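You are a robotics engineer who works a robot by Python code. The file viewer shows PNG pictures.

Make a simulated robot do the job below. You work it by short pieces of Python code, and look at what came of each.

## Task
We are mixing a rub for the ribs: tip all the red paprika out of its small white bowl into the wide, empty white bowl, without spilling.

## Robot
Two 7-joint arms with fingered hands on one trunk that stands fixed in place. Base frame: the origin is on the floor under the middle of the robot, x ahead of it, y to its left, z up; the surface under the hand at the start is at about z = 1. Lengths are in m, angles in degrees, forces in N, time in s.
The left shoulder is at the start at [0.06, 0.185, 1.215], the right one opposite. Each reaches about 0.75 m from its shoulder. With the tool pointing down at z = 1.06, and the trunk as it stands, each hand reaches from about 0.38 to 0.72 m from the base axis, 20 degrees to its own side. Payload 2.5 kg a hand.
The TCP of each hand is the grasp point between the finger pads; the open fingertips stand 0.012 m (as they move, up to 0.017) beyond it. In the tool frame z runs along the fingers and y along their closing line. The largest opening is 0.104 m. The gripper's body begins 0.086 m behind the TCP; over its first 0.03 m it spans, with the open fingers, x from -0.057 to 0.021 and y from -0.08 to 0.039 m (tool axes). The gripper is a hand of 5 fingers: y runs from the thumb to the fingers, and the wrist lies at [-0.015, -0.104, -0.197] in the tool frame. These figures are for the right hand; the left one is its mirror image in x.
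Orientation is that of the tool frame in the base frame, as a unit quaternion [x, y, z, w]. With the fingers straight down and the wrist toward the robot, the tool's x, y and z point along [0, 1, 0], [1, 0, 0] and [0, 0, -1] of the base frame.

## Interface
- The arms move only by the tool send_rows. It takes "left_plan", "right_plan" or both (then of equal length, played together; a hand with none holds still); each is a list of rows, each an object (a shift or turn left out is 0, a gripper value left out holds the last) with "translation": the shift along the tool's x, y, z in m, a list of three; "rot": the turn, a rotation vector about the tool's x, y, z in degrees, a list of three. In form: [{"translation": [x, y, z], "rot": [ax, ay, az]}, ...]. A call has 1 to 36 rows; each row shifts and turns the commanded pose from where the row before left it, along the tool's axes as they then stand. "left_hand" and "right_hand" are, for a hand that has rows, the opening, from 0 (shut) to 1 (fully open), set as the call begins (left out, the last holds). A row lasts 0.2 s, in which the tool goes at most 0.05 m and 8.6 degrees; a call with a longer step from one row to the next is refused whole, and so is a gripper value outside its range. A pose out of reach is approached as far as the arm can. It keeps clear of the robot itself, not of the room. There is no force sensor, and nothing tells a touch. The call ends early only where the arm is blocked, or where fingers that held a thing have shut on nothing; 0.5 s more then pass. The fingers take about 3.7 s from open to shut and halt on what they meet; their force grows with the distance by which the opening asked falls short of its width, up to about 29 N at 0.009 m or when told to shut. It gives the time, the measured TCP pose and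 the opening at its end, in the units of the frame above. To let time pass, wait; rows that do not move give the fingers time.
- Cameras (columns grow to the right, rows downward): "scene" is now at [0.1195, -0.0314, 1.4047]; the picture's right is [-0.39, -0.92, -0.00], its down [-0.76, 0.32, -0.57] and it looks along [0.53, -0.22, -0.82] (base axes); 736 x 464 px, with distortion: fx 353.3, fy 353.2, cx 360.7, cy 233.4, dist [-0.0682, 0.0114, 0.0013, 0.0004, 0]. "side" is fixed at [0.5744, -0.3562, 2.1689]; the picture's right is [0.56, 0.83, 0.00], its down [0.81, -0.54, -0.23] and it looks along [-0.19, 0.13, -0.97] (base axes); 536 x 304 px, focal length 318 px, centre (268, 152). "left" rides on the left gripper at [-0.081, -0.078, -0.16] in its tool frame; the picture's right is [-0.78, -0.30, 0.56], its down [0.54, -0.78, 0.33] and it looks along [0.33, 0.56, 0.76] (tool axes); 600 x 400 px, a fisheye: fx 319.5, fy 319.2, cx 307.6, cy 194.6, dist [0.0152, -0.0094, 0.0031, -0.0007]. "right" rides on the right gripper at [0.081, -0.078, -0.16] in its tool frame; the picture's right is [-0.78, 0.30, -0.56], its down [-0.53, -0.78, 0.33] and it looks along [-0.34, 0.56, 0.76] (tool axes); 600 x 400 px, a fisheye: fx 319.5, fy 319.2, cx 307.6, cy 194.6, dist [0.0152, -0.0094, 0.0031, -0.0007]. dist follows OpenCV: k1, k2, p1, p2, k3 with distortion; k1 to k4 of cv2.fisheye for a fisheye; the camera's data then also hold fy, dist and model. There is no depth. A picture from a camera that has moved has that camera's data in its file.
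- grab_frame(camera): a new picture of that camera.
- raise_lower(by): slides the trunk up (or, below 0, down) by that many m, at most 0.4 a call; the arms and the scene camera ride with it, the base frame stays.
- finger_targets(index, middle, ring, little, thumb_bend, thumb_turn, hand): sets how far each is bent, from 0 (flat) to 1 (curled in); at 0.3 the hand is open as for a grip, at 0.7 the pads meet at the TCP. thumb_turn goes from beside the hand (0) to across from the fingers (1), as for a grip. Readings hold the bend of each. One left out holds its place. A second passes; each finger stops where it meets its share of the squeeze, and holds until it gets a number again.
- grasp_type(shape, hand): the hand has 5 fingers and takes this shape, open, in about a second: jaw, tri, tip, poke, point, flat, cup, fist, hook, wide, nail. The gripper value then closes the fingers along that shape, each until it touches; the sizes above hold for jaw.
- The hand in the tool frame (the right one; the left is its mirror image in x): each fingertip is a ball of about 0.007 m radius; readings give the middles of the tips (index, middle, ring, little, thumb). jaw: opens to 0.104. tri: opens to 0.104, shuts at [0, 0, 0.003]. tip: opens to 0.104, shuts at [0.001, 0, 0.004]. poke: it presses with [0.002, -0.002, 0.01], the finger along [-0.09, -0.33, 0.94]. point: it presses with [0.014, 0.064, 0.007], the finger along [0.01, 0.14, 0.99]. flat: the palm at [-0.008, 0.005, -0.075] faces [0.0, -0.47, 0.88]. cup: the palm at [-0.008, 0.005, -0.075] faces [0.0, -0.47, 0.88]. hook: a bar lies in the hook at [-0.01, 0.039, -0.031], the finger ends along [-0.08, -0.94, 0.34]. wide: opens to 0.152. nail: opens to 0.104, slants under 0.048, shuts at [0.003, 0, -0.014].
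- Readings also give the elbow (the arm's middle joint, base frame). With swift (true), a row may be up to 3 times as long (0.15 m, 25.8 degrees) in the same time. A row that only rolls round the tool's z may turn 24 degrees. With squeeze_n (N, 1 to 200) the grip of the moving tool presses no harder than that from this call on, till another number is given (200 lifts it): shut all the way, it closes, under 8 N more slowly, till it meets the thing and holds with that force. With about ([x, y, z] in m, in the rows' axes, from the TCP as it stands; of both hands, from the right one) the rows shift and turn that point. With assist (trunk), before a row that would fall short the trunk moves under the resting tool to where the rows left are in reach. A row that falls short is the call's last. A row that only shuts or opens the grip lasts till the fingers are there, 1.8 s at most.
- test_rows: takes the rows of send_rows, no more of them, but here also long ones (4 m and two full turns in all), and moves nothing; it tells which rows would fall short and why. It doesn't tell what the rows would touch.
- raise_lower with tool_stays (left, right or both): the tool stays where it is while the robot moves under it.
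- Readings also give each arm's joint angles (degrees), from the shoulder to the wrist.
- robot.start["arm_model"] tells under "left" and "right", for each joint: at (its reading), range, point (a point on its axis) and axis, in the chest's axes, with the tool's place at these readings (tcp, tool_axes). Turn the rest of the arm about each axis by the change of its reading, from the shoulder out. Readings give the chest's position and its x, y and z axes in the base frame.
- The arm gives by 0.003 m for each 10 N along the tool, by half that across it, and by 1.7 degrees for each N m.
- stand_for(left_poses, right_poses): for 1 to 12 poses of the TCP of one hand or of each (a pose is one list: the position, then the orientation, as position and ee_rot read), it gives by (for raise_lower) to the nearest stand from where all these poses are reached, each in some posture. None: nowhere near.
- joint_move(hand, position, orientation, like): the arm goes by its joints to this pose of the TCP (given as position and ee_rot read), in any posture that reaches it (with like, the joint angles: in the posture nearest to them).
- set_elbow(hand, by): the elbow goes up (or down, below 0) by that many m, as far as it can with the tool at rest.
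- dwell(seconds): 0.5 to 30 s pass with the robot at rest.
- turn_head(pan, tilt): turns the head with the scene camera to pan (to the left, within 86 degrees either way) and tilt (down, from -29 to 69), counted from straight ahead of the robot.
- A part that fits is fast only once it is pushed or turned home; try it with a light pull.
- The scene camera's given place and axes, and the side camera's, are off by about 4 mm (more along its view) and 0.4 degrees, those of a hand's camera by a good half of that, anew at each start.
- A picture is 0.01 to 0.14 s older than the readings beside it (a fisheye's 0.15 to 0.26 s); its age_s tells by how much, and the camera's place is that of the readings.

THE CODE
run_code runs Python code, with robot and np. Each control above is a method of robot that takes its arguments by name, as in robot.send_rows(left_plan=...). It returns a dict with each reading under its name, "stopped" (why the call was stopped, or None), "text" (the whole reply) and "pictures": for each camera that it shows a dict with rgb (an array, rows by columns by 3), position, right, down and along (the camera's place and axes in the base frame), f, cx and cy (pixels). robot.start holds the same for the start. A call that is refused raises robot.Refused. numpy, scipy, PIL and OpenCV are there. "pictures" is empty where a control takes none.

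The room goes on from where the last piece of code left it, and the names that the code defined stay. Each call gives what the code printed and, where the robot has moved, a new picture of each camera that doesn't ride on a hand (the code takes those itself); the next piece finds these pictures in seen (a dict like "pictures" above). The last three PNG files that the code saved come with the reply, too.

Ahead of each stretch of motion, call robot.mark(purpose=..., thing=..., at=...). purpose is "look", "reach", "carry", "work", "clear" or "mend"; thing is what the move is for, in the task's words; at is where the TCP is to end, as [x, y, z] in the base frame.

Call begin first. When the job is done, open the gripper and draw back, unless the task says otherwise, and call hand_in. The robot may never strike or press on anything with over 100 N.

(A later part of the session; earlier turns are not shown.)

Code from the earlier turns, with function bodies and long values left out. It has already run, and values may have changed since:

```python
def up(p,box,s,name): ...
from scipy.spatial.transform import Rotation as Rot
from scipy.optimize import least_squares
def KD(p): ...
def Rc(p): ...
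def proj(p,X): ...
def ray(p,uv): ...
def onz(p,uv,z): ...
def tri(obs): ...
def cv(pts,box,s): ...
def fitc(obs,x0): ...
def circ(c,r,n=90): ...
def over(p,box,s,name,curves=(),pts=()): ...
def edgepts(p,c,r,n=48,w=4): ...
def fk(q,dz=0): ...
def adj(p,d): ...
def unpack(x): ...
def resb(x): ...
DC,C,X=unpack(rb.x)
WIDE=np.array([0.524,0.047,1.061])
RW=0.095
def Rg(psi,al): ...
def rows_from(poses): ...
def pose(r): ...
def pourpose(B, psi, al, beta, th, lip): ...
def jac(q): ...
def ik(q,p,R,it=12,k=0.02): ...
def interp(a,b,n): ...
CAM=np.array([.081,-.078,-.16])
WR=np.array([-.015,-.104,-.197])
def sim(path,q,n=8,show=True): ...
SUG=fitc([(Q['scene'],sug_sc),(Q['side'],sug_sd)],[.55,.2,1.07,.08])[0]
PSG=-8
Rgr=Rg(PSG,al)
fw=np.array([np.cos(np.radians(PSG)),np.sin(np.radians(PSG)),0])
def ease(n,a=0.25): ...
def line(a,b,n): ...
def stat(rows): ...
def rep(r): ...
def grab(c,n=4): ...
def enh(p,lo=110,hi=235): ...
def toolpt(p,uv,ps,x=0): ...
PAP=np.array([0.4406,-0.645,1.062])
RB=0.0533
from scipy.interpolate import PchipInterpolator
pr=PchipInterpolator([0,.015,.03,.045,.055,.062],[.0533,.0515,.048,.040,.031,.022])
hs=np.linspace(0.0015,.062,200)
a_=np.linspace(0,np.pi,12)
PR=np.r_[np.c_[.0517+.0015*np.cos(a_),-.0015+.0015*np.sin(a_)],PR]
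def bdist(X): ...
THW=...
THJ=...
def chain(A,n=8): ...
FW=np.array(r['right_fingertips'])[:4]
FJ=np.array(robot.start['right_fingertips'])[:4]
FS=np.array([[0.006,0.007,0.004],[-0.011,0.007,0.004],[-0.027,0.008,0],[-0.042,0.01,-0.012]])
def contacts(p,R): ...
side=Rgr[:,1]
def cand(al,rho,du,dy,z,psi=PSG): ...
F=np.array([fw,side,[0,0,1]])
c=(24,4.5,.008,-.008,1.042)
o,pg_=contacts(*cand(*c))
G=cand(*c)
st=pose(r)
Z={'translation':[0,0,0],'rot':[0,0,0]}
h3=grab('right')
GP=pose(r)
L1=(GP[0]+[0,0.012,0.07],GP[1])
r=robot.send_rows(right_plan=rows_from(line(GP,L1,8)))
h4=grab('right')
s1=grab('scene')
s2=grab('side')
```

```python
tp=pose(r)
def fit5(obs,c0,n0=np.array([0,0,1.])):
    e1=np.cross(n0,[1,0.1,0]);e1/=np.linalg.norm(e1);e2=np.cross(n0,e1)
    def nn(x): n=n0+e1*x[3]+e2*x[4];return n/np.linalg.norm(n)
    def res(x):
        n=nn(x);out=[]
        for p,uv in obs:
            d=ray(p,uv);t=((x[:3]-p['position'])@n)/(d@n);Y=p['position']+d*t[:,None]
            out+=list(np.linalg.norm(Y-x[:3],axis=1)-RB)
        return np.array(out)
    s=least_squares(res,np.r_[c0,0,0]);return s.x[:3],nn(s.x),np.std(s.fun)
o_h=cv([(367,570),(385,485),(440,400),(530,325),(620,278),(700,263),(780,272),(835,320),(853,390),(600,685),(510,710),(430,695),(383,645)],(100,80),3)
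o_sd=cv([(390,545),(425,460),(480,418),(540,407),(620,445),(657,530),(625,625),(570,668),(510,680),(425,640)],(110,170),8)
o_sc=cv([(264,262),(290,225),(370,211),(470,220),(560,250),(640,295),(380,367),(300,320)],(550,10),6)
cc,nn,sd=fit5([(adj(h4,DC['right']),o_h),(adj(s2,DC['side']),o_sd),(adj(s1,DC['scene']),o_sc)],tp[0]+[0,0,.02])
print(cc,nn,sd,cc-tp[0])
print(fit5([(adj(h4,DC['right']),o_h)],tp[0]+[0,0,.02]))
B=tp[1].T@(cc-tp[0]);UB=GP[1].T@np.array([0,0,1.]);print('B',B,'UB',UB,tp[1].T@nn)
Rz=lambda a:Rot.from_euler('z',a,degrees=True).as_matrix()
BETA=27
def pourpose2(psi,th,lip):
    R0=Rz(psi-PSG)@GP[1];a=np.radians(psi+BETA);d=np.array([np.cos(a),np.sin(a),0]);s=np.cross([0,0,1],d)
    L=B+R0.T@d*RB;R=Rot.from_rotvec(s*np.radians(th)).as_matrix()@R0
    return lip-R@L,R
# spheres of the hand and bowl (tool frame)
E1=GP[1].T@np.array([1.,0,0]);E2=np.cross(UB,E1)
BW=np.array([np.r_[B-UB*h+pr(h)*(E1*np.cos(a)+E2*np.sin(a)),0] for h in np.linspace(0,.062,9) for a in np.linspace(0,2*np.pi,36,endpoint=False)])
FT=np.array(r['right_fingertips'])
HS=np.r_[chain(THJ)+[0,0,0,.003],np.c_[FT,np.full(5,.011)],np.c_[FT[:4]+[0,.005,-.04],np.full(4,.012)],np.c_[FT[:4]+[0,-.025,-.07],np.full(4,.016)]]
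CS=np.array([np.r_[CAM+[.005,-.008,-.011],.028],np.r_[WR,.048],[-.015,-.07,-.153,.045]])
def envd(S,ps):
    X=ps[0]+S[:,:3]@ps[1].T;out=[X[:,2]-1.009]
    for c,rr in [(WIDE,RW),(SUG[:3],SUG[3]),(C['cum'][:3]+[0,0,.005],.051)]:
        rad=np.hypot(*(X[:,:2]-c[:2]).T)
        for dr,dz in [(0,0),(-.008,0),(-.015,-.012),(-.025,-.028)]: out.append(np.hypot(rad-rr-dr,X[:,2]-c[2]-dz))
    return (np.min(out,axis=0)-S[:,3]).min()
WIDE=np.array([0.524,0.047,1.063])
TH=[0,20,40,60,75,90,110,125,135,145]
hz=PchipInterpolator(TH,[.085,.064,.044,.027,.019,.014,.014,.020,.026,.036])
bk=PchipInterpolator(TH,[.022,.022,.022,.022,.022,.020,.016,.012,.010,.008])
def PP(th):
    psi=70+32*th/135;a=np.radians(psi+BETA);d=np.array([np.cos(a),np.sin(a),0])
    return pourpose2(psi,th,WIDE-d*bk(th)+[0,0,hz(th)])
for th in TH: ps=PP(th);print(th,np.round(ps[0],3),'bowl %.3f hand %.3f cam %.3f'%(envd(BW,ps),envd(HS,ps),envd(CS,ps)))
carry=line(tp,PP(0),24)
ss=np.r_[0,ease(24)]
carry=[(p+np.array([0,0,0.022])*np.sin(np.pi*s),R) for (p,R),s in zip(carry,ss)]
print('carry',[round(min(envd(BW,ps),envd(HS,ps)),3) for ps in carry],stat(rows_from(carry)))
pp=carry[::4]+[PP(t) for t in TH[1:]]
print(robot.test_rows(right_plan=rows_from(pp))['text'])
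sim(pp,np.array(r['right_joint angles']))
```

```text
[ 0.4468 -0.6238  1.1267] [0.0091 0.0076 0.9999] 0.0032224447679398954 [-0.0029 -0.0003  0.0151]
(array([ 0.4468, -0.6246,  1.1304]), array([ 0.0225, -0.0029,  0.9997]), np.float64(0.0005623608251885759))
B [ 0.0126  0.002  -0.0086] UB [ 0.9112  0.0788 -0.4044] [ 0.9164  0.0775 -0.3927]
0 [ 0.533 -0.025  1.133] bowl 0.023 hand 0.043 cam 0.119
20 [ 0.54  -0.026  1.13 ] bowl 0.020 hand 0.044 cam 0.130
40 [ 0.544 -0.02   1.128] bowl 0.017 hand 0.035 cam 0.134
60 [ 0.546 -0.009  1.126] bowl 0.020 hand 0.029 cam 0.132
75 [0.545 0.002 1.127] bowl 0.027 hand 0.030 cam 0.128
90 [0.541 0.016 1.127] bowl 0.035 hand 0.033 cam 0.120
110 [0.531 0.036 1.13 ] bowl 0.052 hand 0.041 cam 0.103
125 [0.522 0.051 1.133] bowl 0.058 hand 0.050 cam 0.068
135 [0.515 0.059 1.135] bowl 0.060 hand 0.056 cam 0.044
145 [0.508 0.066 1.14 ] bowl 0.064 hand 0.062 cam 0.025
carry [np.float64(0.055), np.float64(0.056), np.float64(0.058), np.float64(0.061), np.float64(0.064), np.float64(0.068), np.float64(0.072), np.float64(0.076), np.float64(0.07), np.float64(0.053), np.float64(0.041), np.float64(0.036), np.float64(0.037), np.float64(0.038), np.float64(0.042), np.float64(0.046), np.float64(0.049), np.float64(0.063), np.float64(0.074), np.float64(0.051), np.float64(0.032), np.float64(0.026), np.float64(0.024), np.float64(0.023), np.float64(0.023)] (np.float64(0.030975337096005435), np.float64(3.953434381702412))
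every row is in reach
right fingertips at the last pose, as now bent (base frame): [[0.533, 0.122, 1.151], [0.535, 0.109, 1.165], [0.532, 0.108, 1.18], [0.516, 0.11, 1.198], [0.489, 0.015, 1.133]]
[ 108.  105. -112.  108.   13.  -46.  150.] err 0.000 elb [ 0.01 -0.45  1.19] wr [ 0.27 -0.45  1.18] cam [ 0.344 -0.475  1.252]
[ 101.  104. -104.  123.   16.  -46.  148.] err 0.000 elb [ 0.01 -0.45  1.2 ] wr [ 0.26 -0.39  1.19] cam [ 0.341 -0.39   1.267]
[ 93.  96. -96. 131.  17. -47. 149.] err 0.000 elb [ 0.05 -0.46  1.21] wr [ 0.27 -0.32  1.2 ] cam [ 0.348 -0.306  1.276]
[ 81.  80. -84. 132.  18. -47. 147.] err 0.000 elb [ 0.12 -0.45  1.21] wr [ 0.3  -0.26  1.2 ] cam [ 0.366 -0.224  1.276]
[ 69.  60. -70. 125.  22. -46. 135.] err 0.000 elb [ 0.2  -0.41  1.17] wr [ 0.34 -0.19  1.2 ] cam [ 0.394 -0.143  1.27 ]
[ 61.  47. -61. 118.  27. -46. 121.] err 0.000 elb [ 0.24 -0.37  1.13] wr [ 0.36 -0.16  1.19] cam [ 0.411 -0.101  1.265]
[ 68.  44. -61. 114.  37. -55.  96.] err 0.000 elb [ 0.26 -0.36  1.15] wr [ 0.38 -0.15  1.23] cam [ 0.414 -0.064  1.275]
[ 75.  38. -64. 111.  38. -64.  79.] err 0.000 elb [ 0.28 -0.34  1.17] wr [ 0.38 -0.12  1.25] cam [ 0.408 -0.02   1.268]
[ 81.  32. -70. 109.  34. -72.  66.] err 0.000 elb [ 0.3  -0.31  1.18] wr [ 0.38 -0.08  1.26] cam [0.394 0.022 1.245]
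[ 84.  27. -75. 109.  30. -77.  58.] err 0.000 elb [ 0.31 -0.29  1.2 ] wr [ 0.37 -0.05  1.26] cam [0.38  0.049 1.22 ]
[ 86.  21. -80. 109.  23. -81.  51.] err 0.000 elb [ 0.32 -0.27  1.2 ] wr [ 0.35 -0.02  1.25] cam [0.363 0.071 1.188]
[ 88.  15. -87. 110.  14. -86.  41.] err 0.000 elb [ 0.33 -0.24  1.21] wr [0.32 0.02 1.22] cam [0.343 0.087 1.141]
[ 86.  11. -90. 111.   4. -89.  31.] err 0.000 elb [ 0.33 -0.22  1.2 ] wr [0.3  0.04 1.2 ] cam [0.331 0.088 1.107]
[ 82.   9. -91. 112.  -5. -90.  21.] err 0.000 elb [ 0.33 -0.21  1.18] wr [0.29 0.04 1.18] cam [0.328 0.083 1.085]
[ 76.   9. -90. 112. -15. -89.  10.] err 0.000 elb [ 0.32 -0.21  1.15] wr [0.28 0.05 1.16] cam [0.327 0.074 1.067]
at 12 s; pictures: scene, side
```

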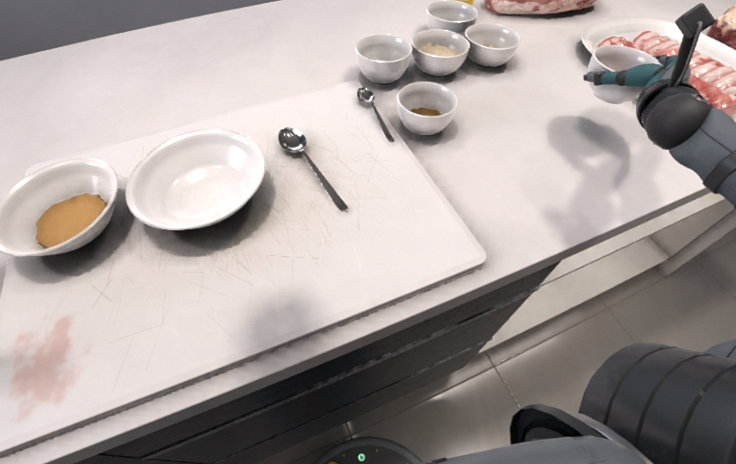

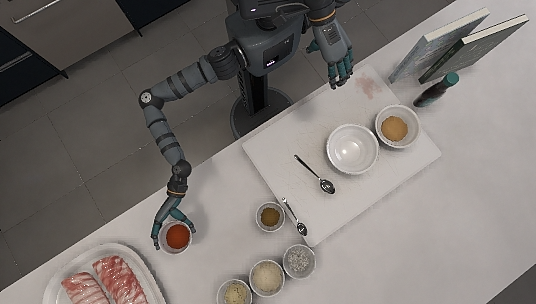

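```python
B=tp[1].T@(np.array([0.4468,-0.6243,1.1305])-tp[0])
hz=PchipInterpolator(TH,[.085,.065,.045,.026,.015,.007,.005,.012,.020,.034])
for th in TH: ps=PP(th);print(th,np.round(ps[0],3),'bowl %.3f hand %.3f cam %.3f'%(envd(BW,ps),envd(HS,ps),envd(CS,ps)))
carry=[(p+np.array([0,0,0.022])*np.sin(np.pi*s),R) for (p,R),s in zip(line(tp,PP(0),24),ss)]
robot.mark(purpose='carry',thing='small white bowl of red paprika',at=PP(0)[0].tolist())
r=robot.send_rows(right_plan=rows_from(carry));rep(r);print(PP(0)[0],Rot.from_matrix(PP(0)[1]).as_quat())
def look(r):
    global hh,s1,s2,l1
    tp=pose(r);rim=tp[0]+(B+RB*(np.outer(np.cos(np.linspace(0,6.284,60)),E1)+np.outer(np.sin(np.linspace(0,6.284,60)),E2)))@tp[1].T
    hh=grab('right');over(adj(hh,DC['right']),(0,0,600,400),2,'a.png',[rim,circ(WIDE,RW)])
    s1=grab('scene');over(adj(s1,DC['scene']),(60,50,360,290),4,'b.png')
    s2=grab('side');over(adj(s2,DC['side']),(280,90,430,210),7,'c.png')
look(r)
```

```text
0 [ 0.533 -0.025  1.129] bowl 0.019 hand 0.039 cam 0.116
20 [ 0.539 -0.027  1.127] bowl 0.017 hand 0.041 cam 0.129
40 [ 0.545 -0.023  1.126] bowl 0.015 hand 0.033 cam 0.133
60 [ 0.547 -0.012  1.123] bowl 0.016 hand 0.026 cam 0.130
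75 [ 0.546 -0.001  1.122] bowl 0.020 hand 0.024 cam 0.123
90 [0.542 0.013 1.12 ] bowl 0.027 hand 0.025 cam 0.113
110 [0.533 0.033 1.122] bowl 0.044 hand 0.034 cam 0.097
125 [0.523 0.048 1.127] bowl 0.054 hand 0.045 cam 0.062
135 [0.516 0.057 1.132] bowl 0.058 hand 0.053 cam 0.041
145 [0.509 0.064 1.141] bowl 0.065 hand 0.063 cam 0.026
stopped None
t 17.6
right_position [0.5341, -0.0267, 1.1315]
right_ee_rot [0.675, 0.497, 0.464, -0.288]
right_grip_width 0.1115
right_shape wide
right_bend [0.31, 0.34, 0.33, 0.34, 0.38, 0.98]
right_fingertips [[0.0049, 0.0619, -0.0013], [-0.0121, 0.0533, 0.0039], [-0.0274, 0.0553, 0.0005], [-0.0437, 0.0544, -0.0178], [-0.0007, -0.0555, 0.0014]]
right_joint angles [92.5, 52.0, -98.7, 117.8, 15.9, -36.7, 151.3]
right_elbow [0.2407, -0.3841, 1.2235]
chest position [0.0047, -0.0011, 1.2163]
[ 0.5328 -0.0248  1.1291] [ 0.6739  0.4981  0.4652 -0.2853]
at 18 s; pictures: scene, side, a.png, b.png, c.png
```

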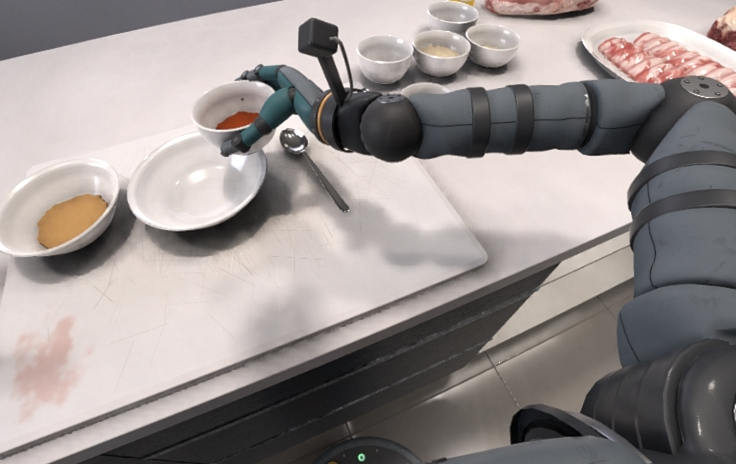

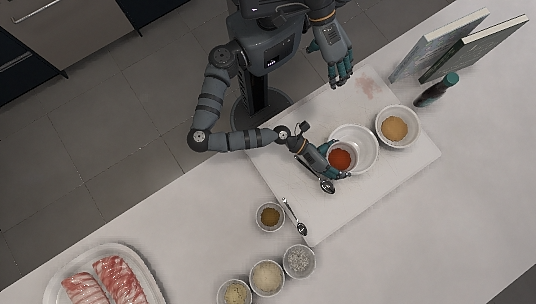

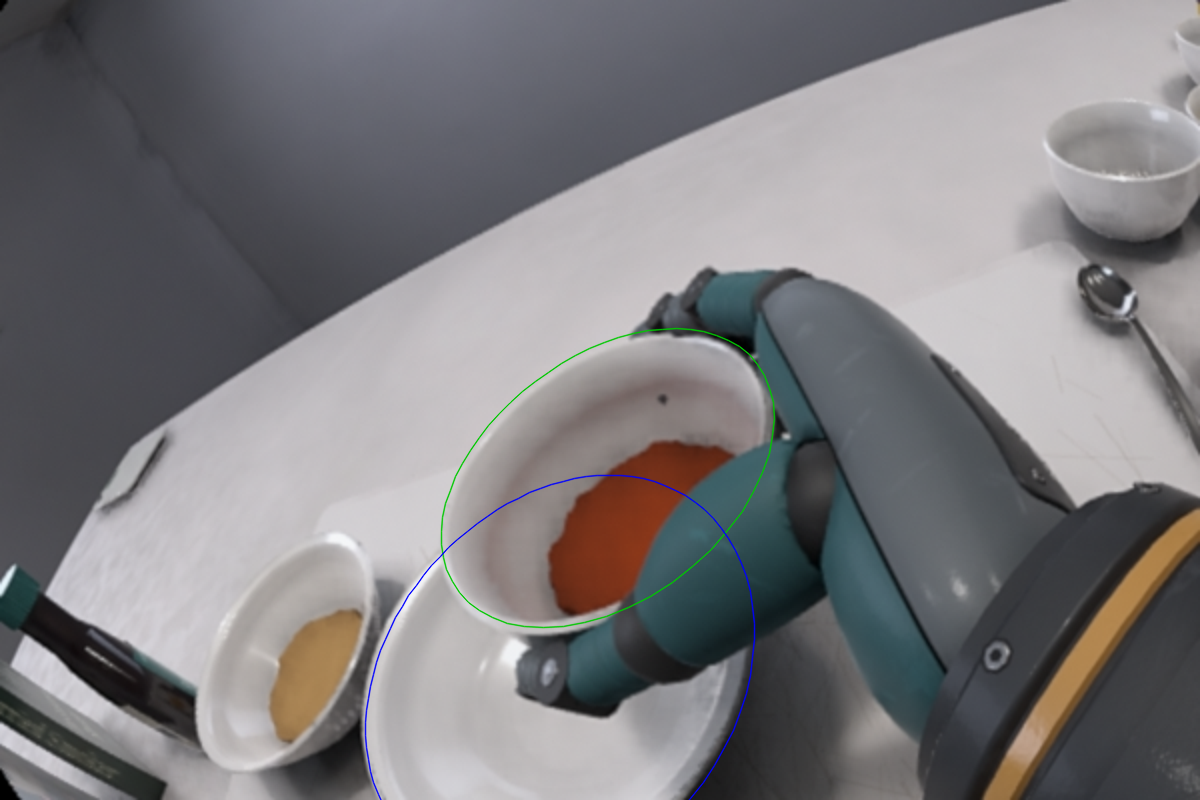

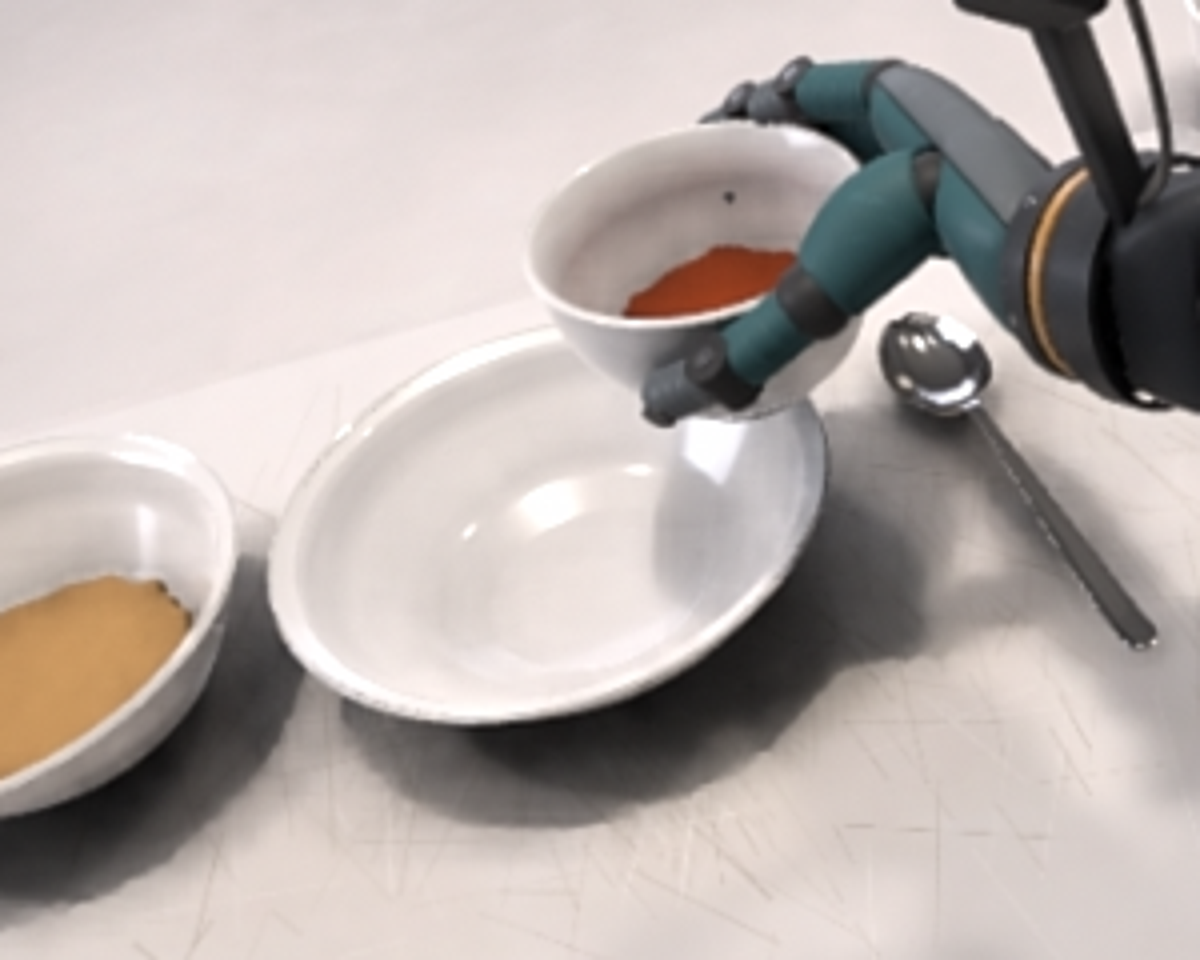

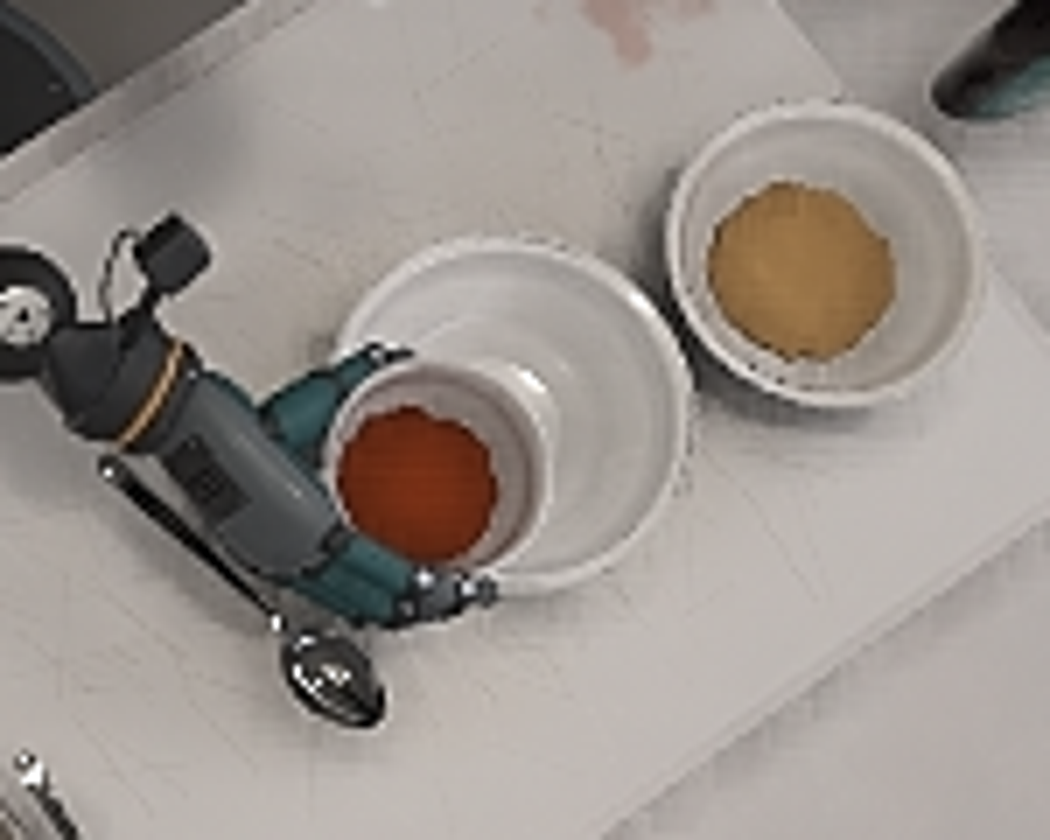

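```python
def tilt(t0,t1,n,start=None,a=0.2):
    return [start or PP(t0)]+[PP(t0+(t1-t0)*s) for s in ease(n,a)]
rows=rows_from(tilt(0,70,18));print(stat(rows))
print(robot.test_rows(right_plan=rows_from([PP(t) for t in TH]))['text'])
robot.mark(purpose='work',thing='tip the red paprika into the wide white bowl',at=PP(130)[0].tolist())
r=robot.send_rows(right_plan=rows);rep(r);print(PP(70)[0],Rot.from_matrix(PP(70)[1]).as_quat())
look(r)
```

```text
(np.float64(0.002988174909248883), np.float64(4.66452009586667))
every row is in reach
right fingertips at the last pose, as now bent (base frame): [[0.534, 0.119, 1.151], [0.536, 0.106, 1.165], [0.534, 0.105, 1.181], [0.518, 0.107, 1.198], [0.49, 0.012, 1.134]]
stopped None
t 22.1
right_position [0.547, -0.007, 1.1243]
right_ee_rot [0.578, 0.782, 0.17, 0.161]
right_grip_width 0.1114
right_shape wide
right_bend [0.31, 0.34, 0.33, 0.34, 0.38, 0.97]
right_fingertips [[0.0049, 0.0619, -0.0013], [-0.011, 0.0534, 0.0041], [-0.0274, 0.0553, 0.0005], [-0.0437, 0.0544, -0.0178], [0.0002, -0.0558, 0.0012]]
right_joint angles [126.4, 23.4, -125.0, 109.7, 40.7, -48.7, 99.1]
right_elbow [0.2693, -0.2786, 1.3569]
chest position [0.0045, -0.0002, 1.2163]
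[ 0.5468 -0.0052  1.1221] [0.5748 0.7839 0.1698 0.1619]
at 22 s; pictures: scene, side, a.png, b.png, c.png
```

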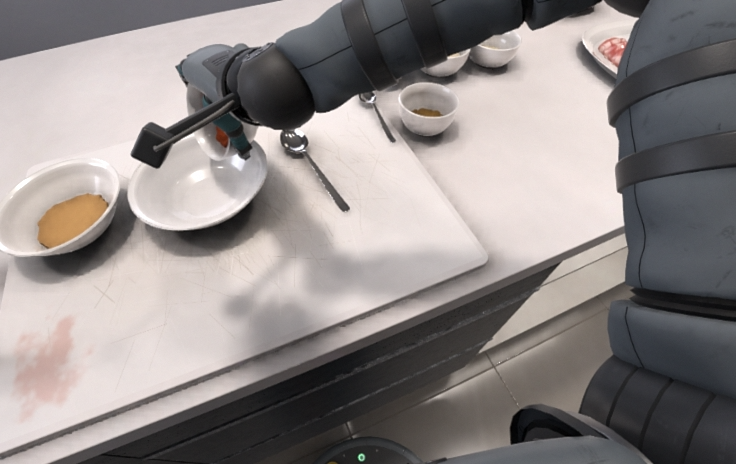

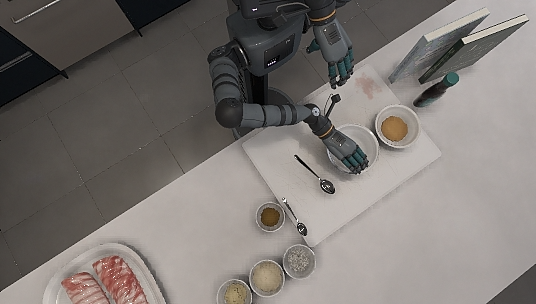

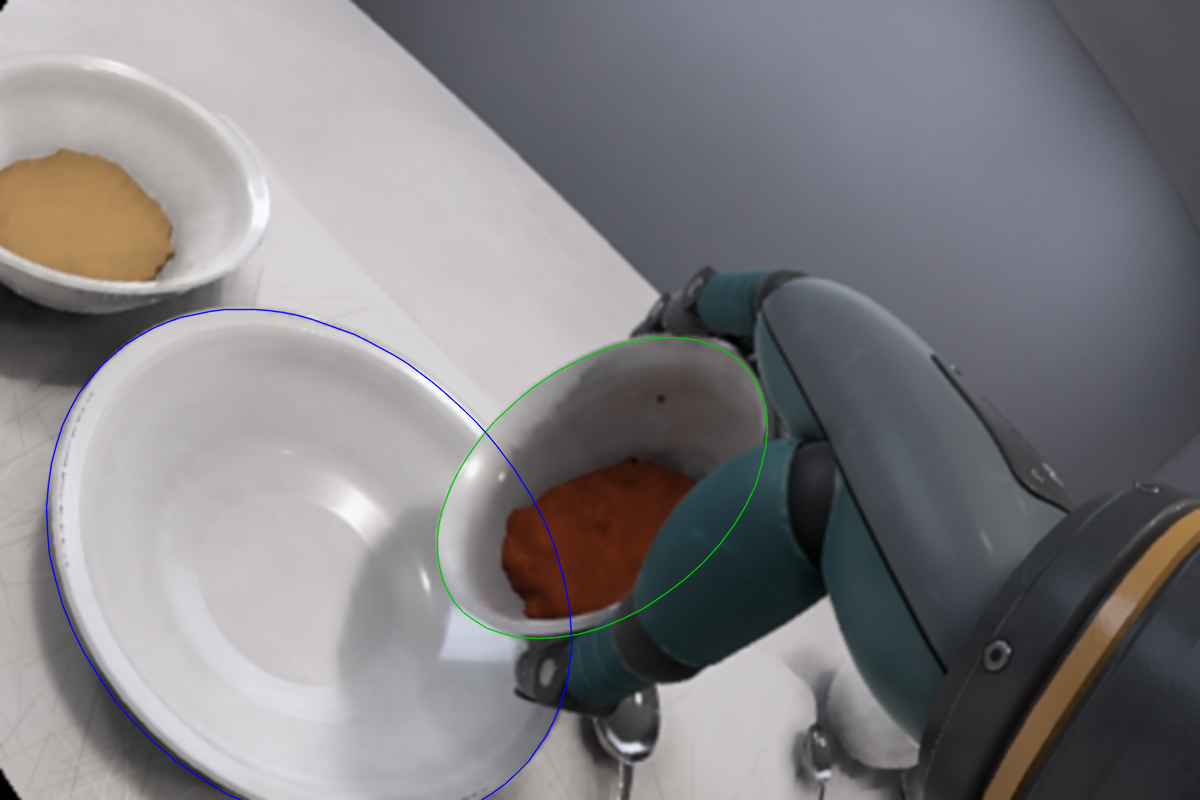

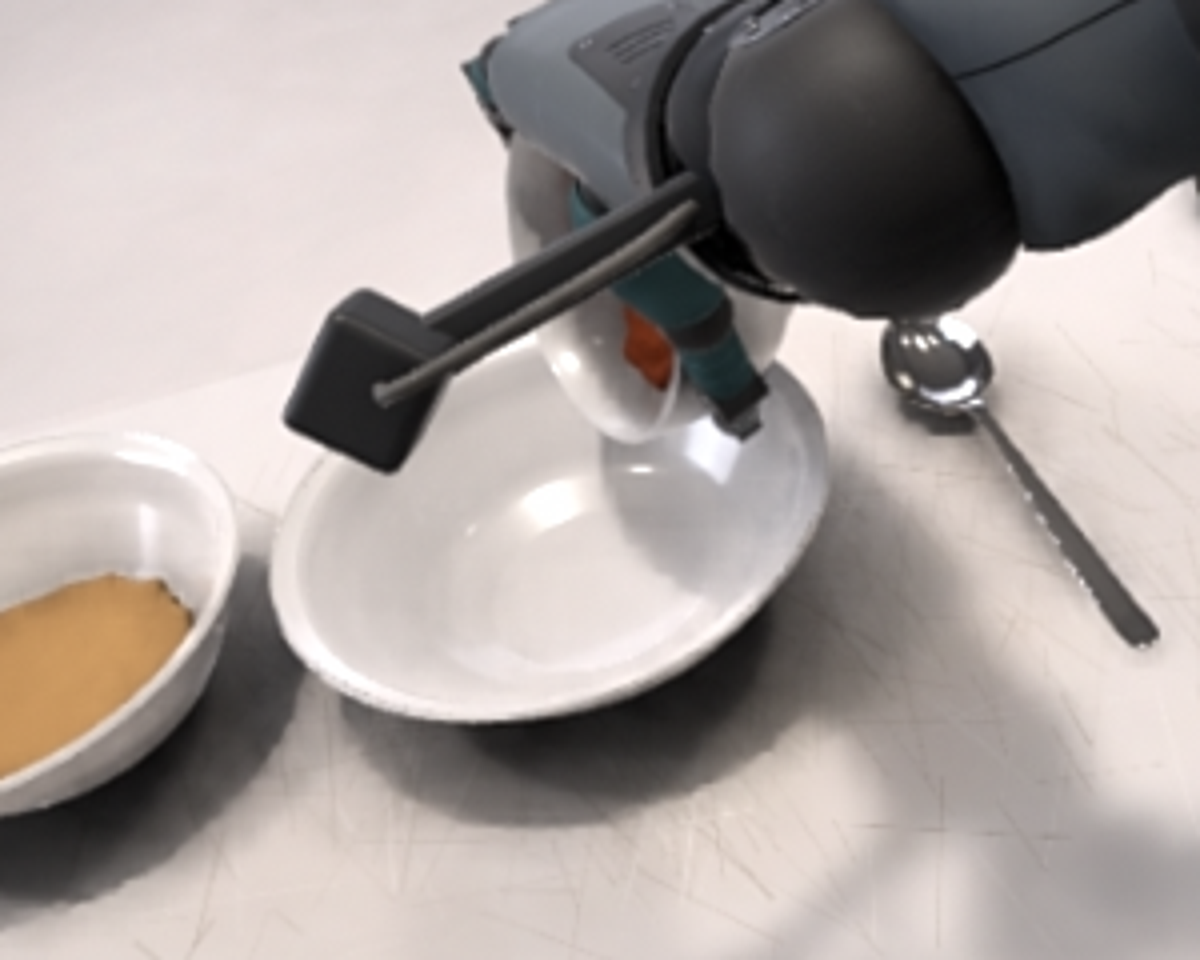

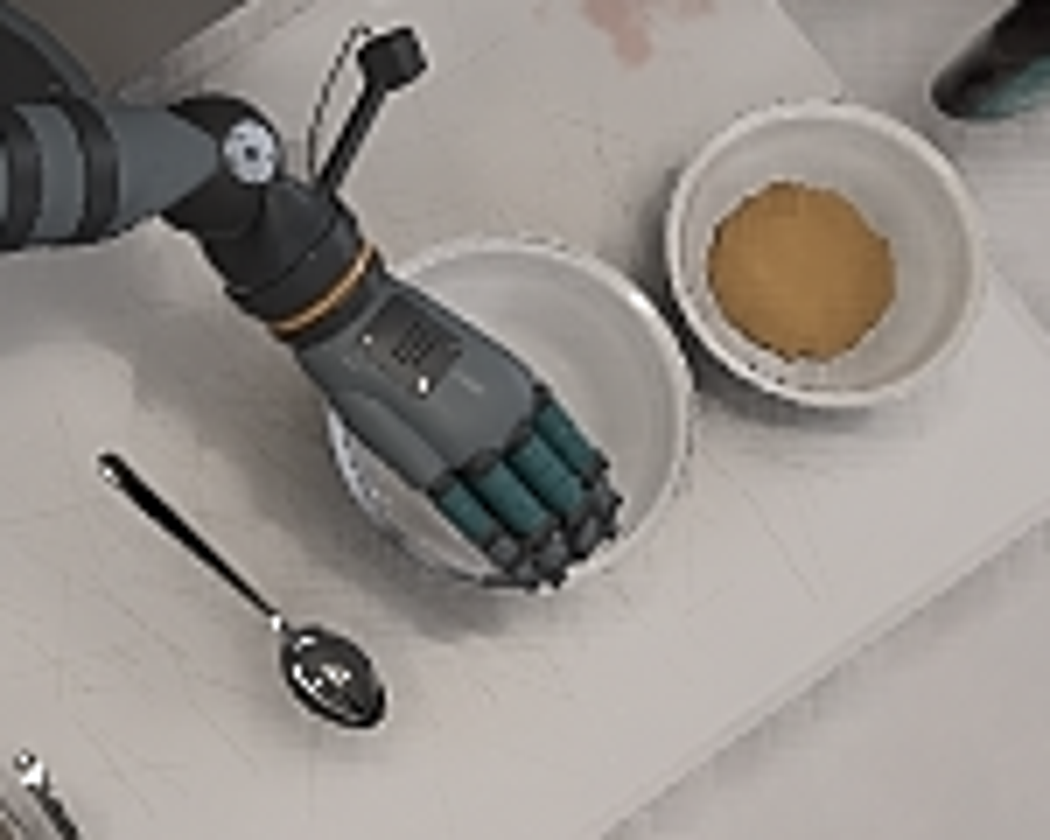

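```python
rows=rows_from(tilt(70,130,34,a=0.1))+[Z]*2;print(stat(rows))
t=robot.test_rows(right_plan=rows)['text'];print(t)
if t.startswith('every row'):
    r=robot.send_rows(right_plan=rows);rep(r);print(PP(130)[0],Rot.from_matrix(PP(130)[1]).as_quat())
    look(r)
```

```text
(np.float64(0.0024625089645736223), np.float64(1.9534945534132886))
every row is in reach
right fingertips at the last pose, as now bent (base frame): [[0.55, 0.104, 1.146], [0.552, 0.088, 1.155], [0.553, 0.084, 1.172], [0.54, 0.084, 1.192], [0.495, 0.005, 1.114]]
stopped None
t 30.3
right_position [0.5212, 0.0514, 1.1317]
right_ee_rot [0.299, 0.768, -0.025, 0.566]
right_grip_width 0.1116
right_shape wide
right_bend [0.3, 0.34, 0.33, 0.34, 0.38, 0.97]
right_fingertips [[0.0059, 0.0621, -0.0006], [-0.0109, 0.0525, 0.0054], [-0.0274, 0.0553, 0.0005], [-0.0437, 0.0544, -0.0178], [0.0002, -0.0558, 0.0012]]
right_joint angles [110.8, 5.5, -115.6, 112.2, 16.3, -85.1, 55.4]
right_elbow [0.3157, -0.1949, 1.3039]
chest position [0.0038, -0.0001, 1.2161]
[0.5198 0.0525 1.1292] [ 0.297   0.7669 -0.027   0.5682]
at 30 s; pictures: scene, side, a.png, b.png, c.png
```

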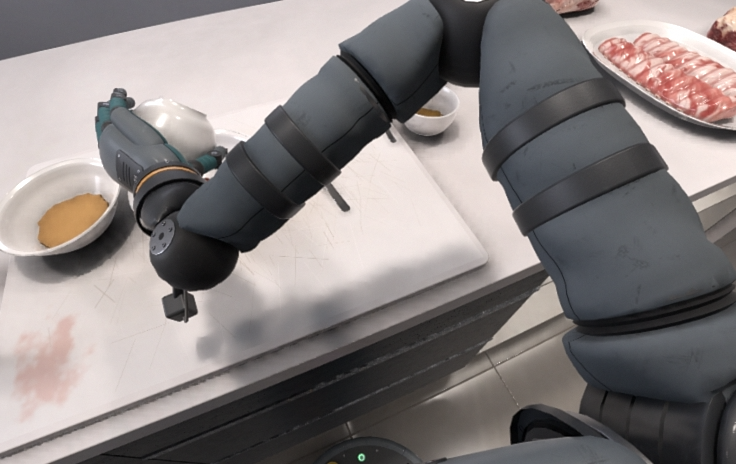

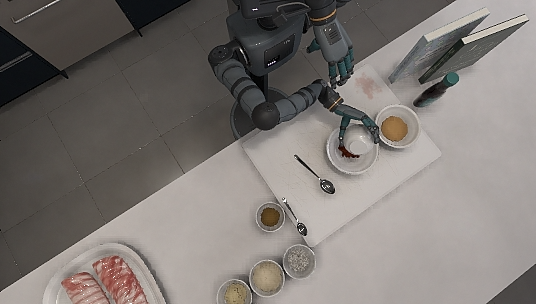

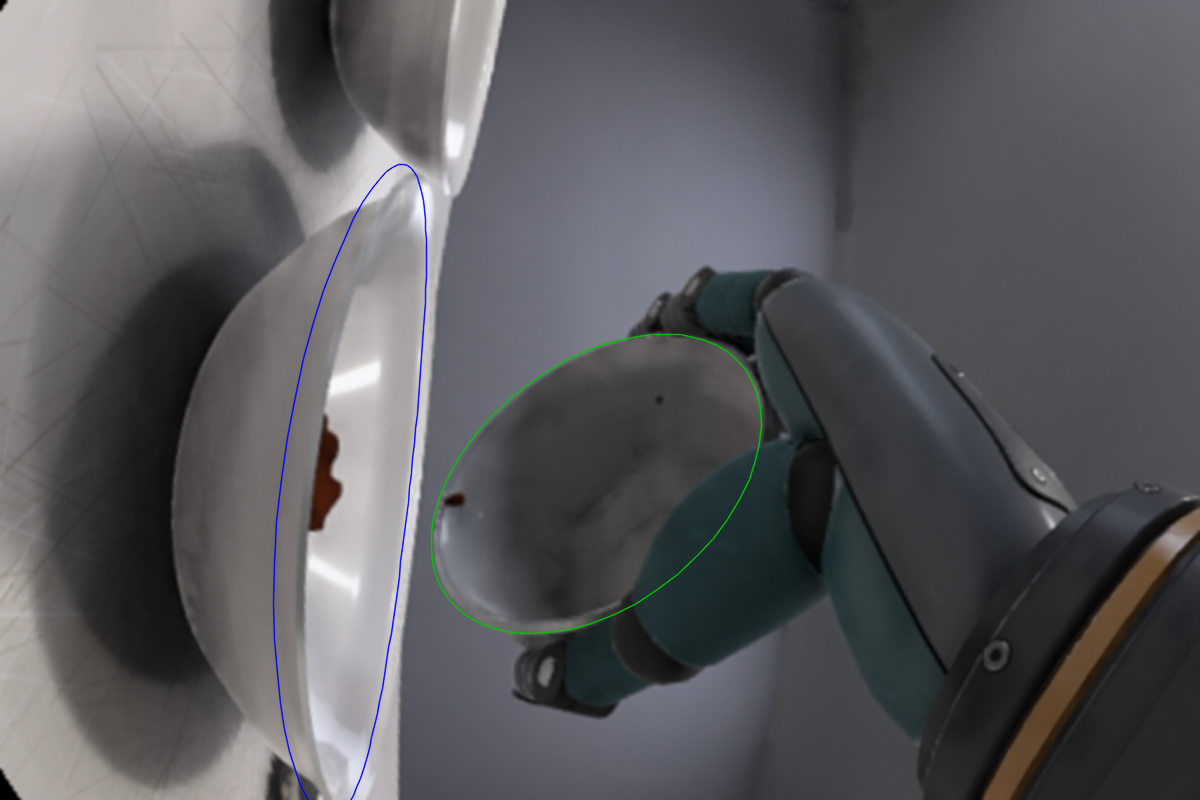

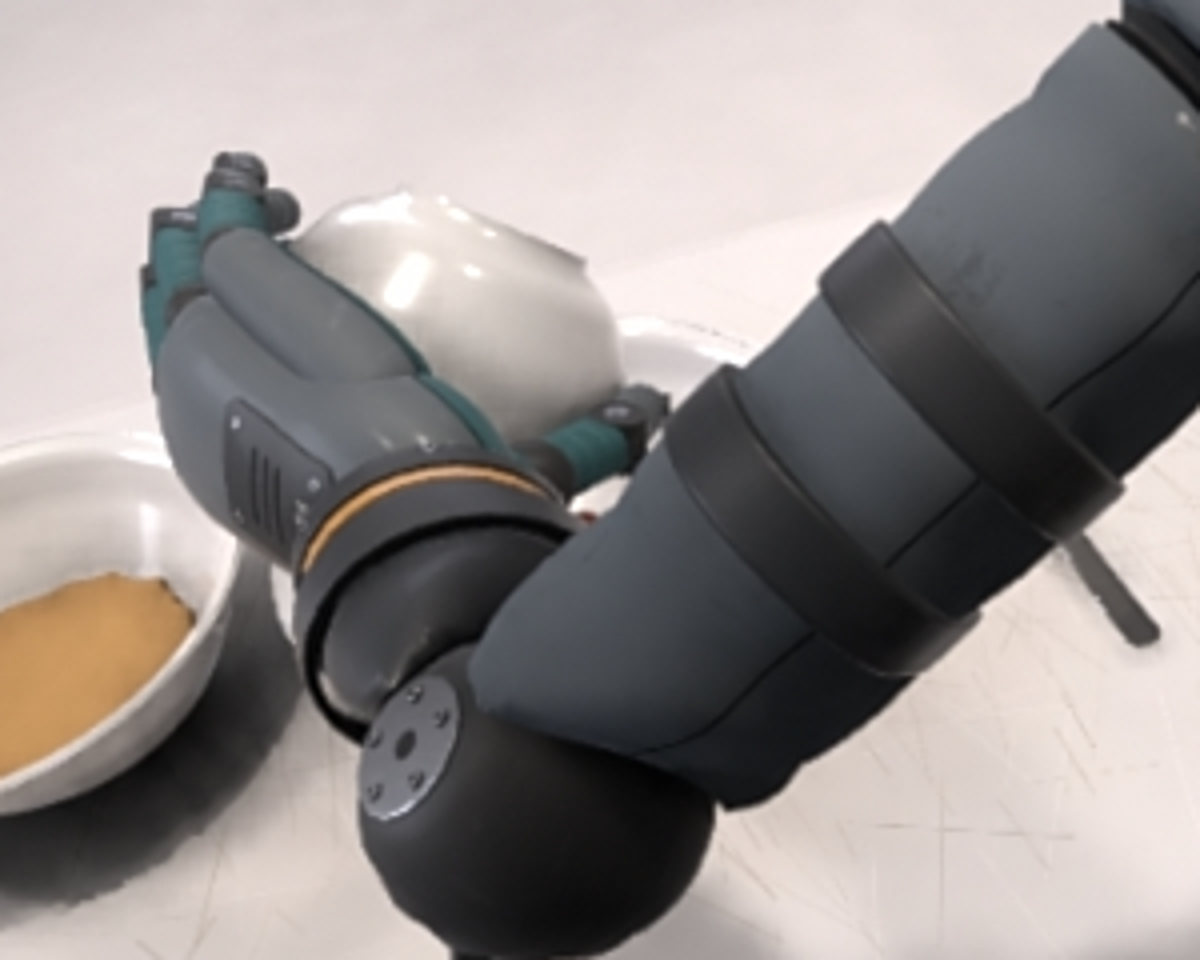

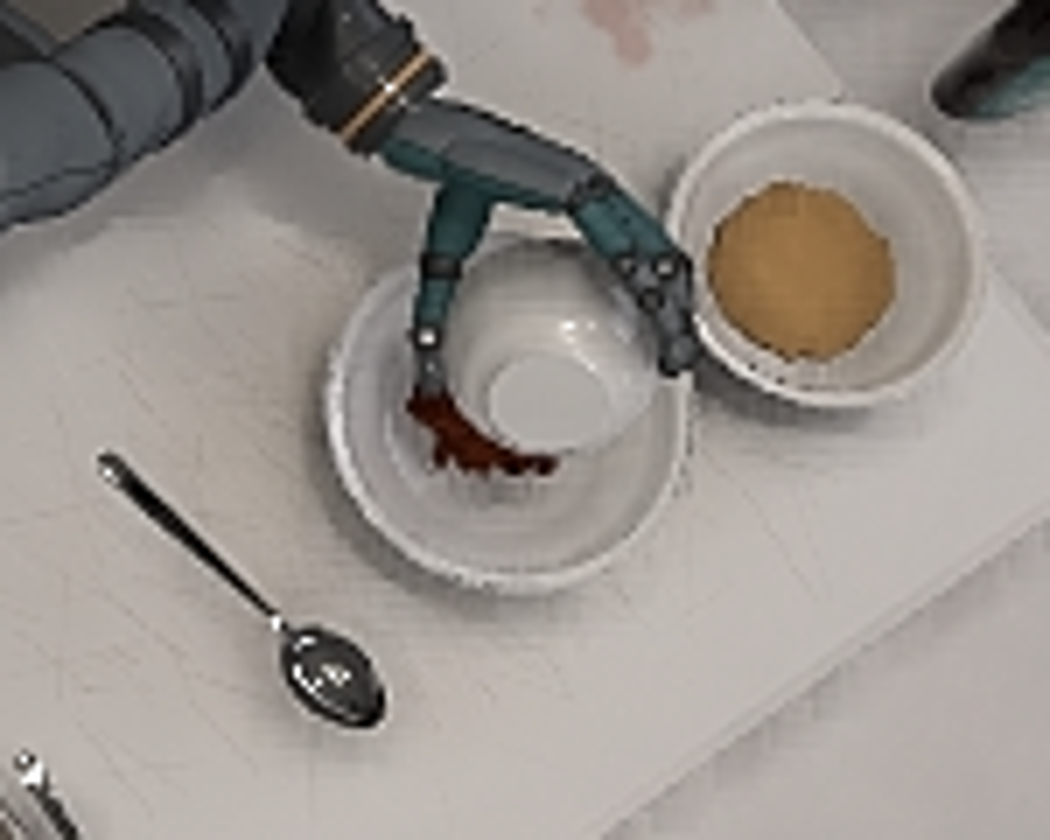

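```python
rows=rows_from(tilt(130,145,5,a=0.2))+[Z]*3;print(stat(rows))
t=robot.test_rows(right_plan=rows)['text'];print(t)
if t.startswith('every row'):
    robot.mark(purpose='work',thing='tip the red paprika into the wide white bowl',at=PP(145)[0].tolist())
    r=robot.send_rows(right_plan=rows);rep(r)
    look(r);over(enh(hh,10,170),(150,120,420,370),4,'b.png')
```

```text
(np.float64(0.00484597917682514), np.float64(3.492246170140388))
every row is in reach
right fingertips at the last pose, as now bent (base frame): [[0.534, 0.12, 1.15], [0.537, 0.105, 1.164], [0.534, 0.105, 1.181], [0.517, 0.107, 1.198], [0.49, 0.011, 1.132]]
stopped None
t 32.0
right_position [0.5107, 0.0612, 1.1438]
right_ee_rot [0.22, 0.719, -0.062, 0.656]
right_grip_width 0.1116
right_shape wide
right_bend [0.3, 0.34, 0.33, 0.34, 0.38, 0.97]
right_fingertips [[0.0059, 0.0621, -0.0006], [-0.0109, 0.0525, 0.0054], [-0.0274, 0.0553, 0.0005], [-0.0437, 0.0544, -0.0178], [0.0002, -0.0558, 0.0012]]
right_joint angles [107.6, 3.1, -116.5, 113.5, 6.9, -91.0, 43.6]
right_elbow [0.3209, -0.1813, 1.2899]
chest position [0.0037, -0.0, 1.2156]
at 32 s; pictures: scene, side, a.png, c.png, b.png
```

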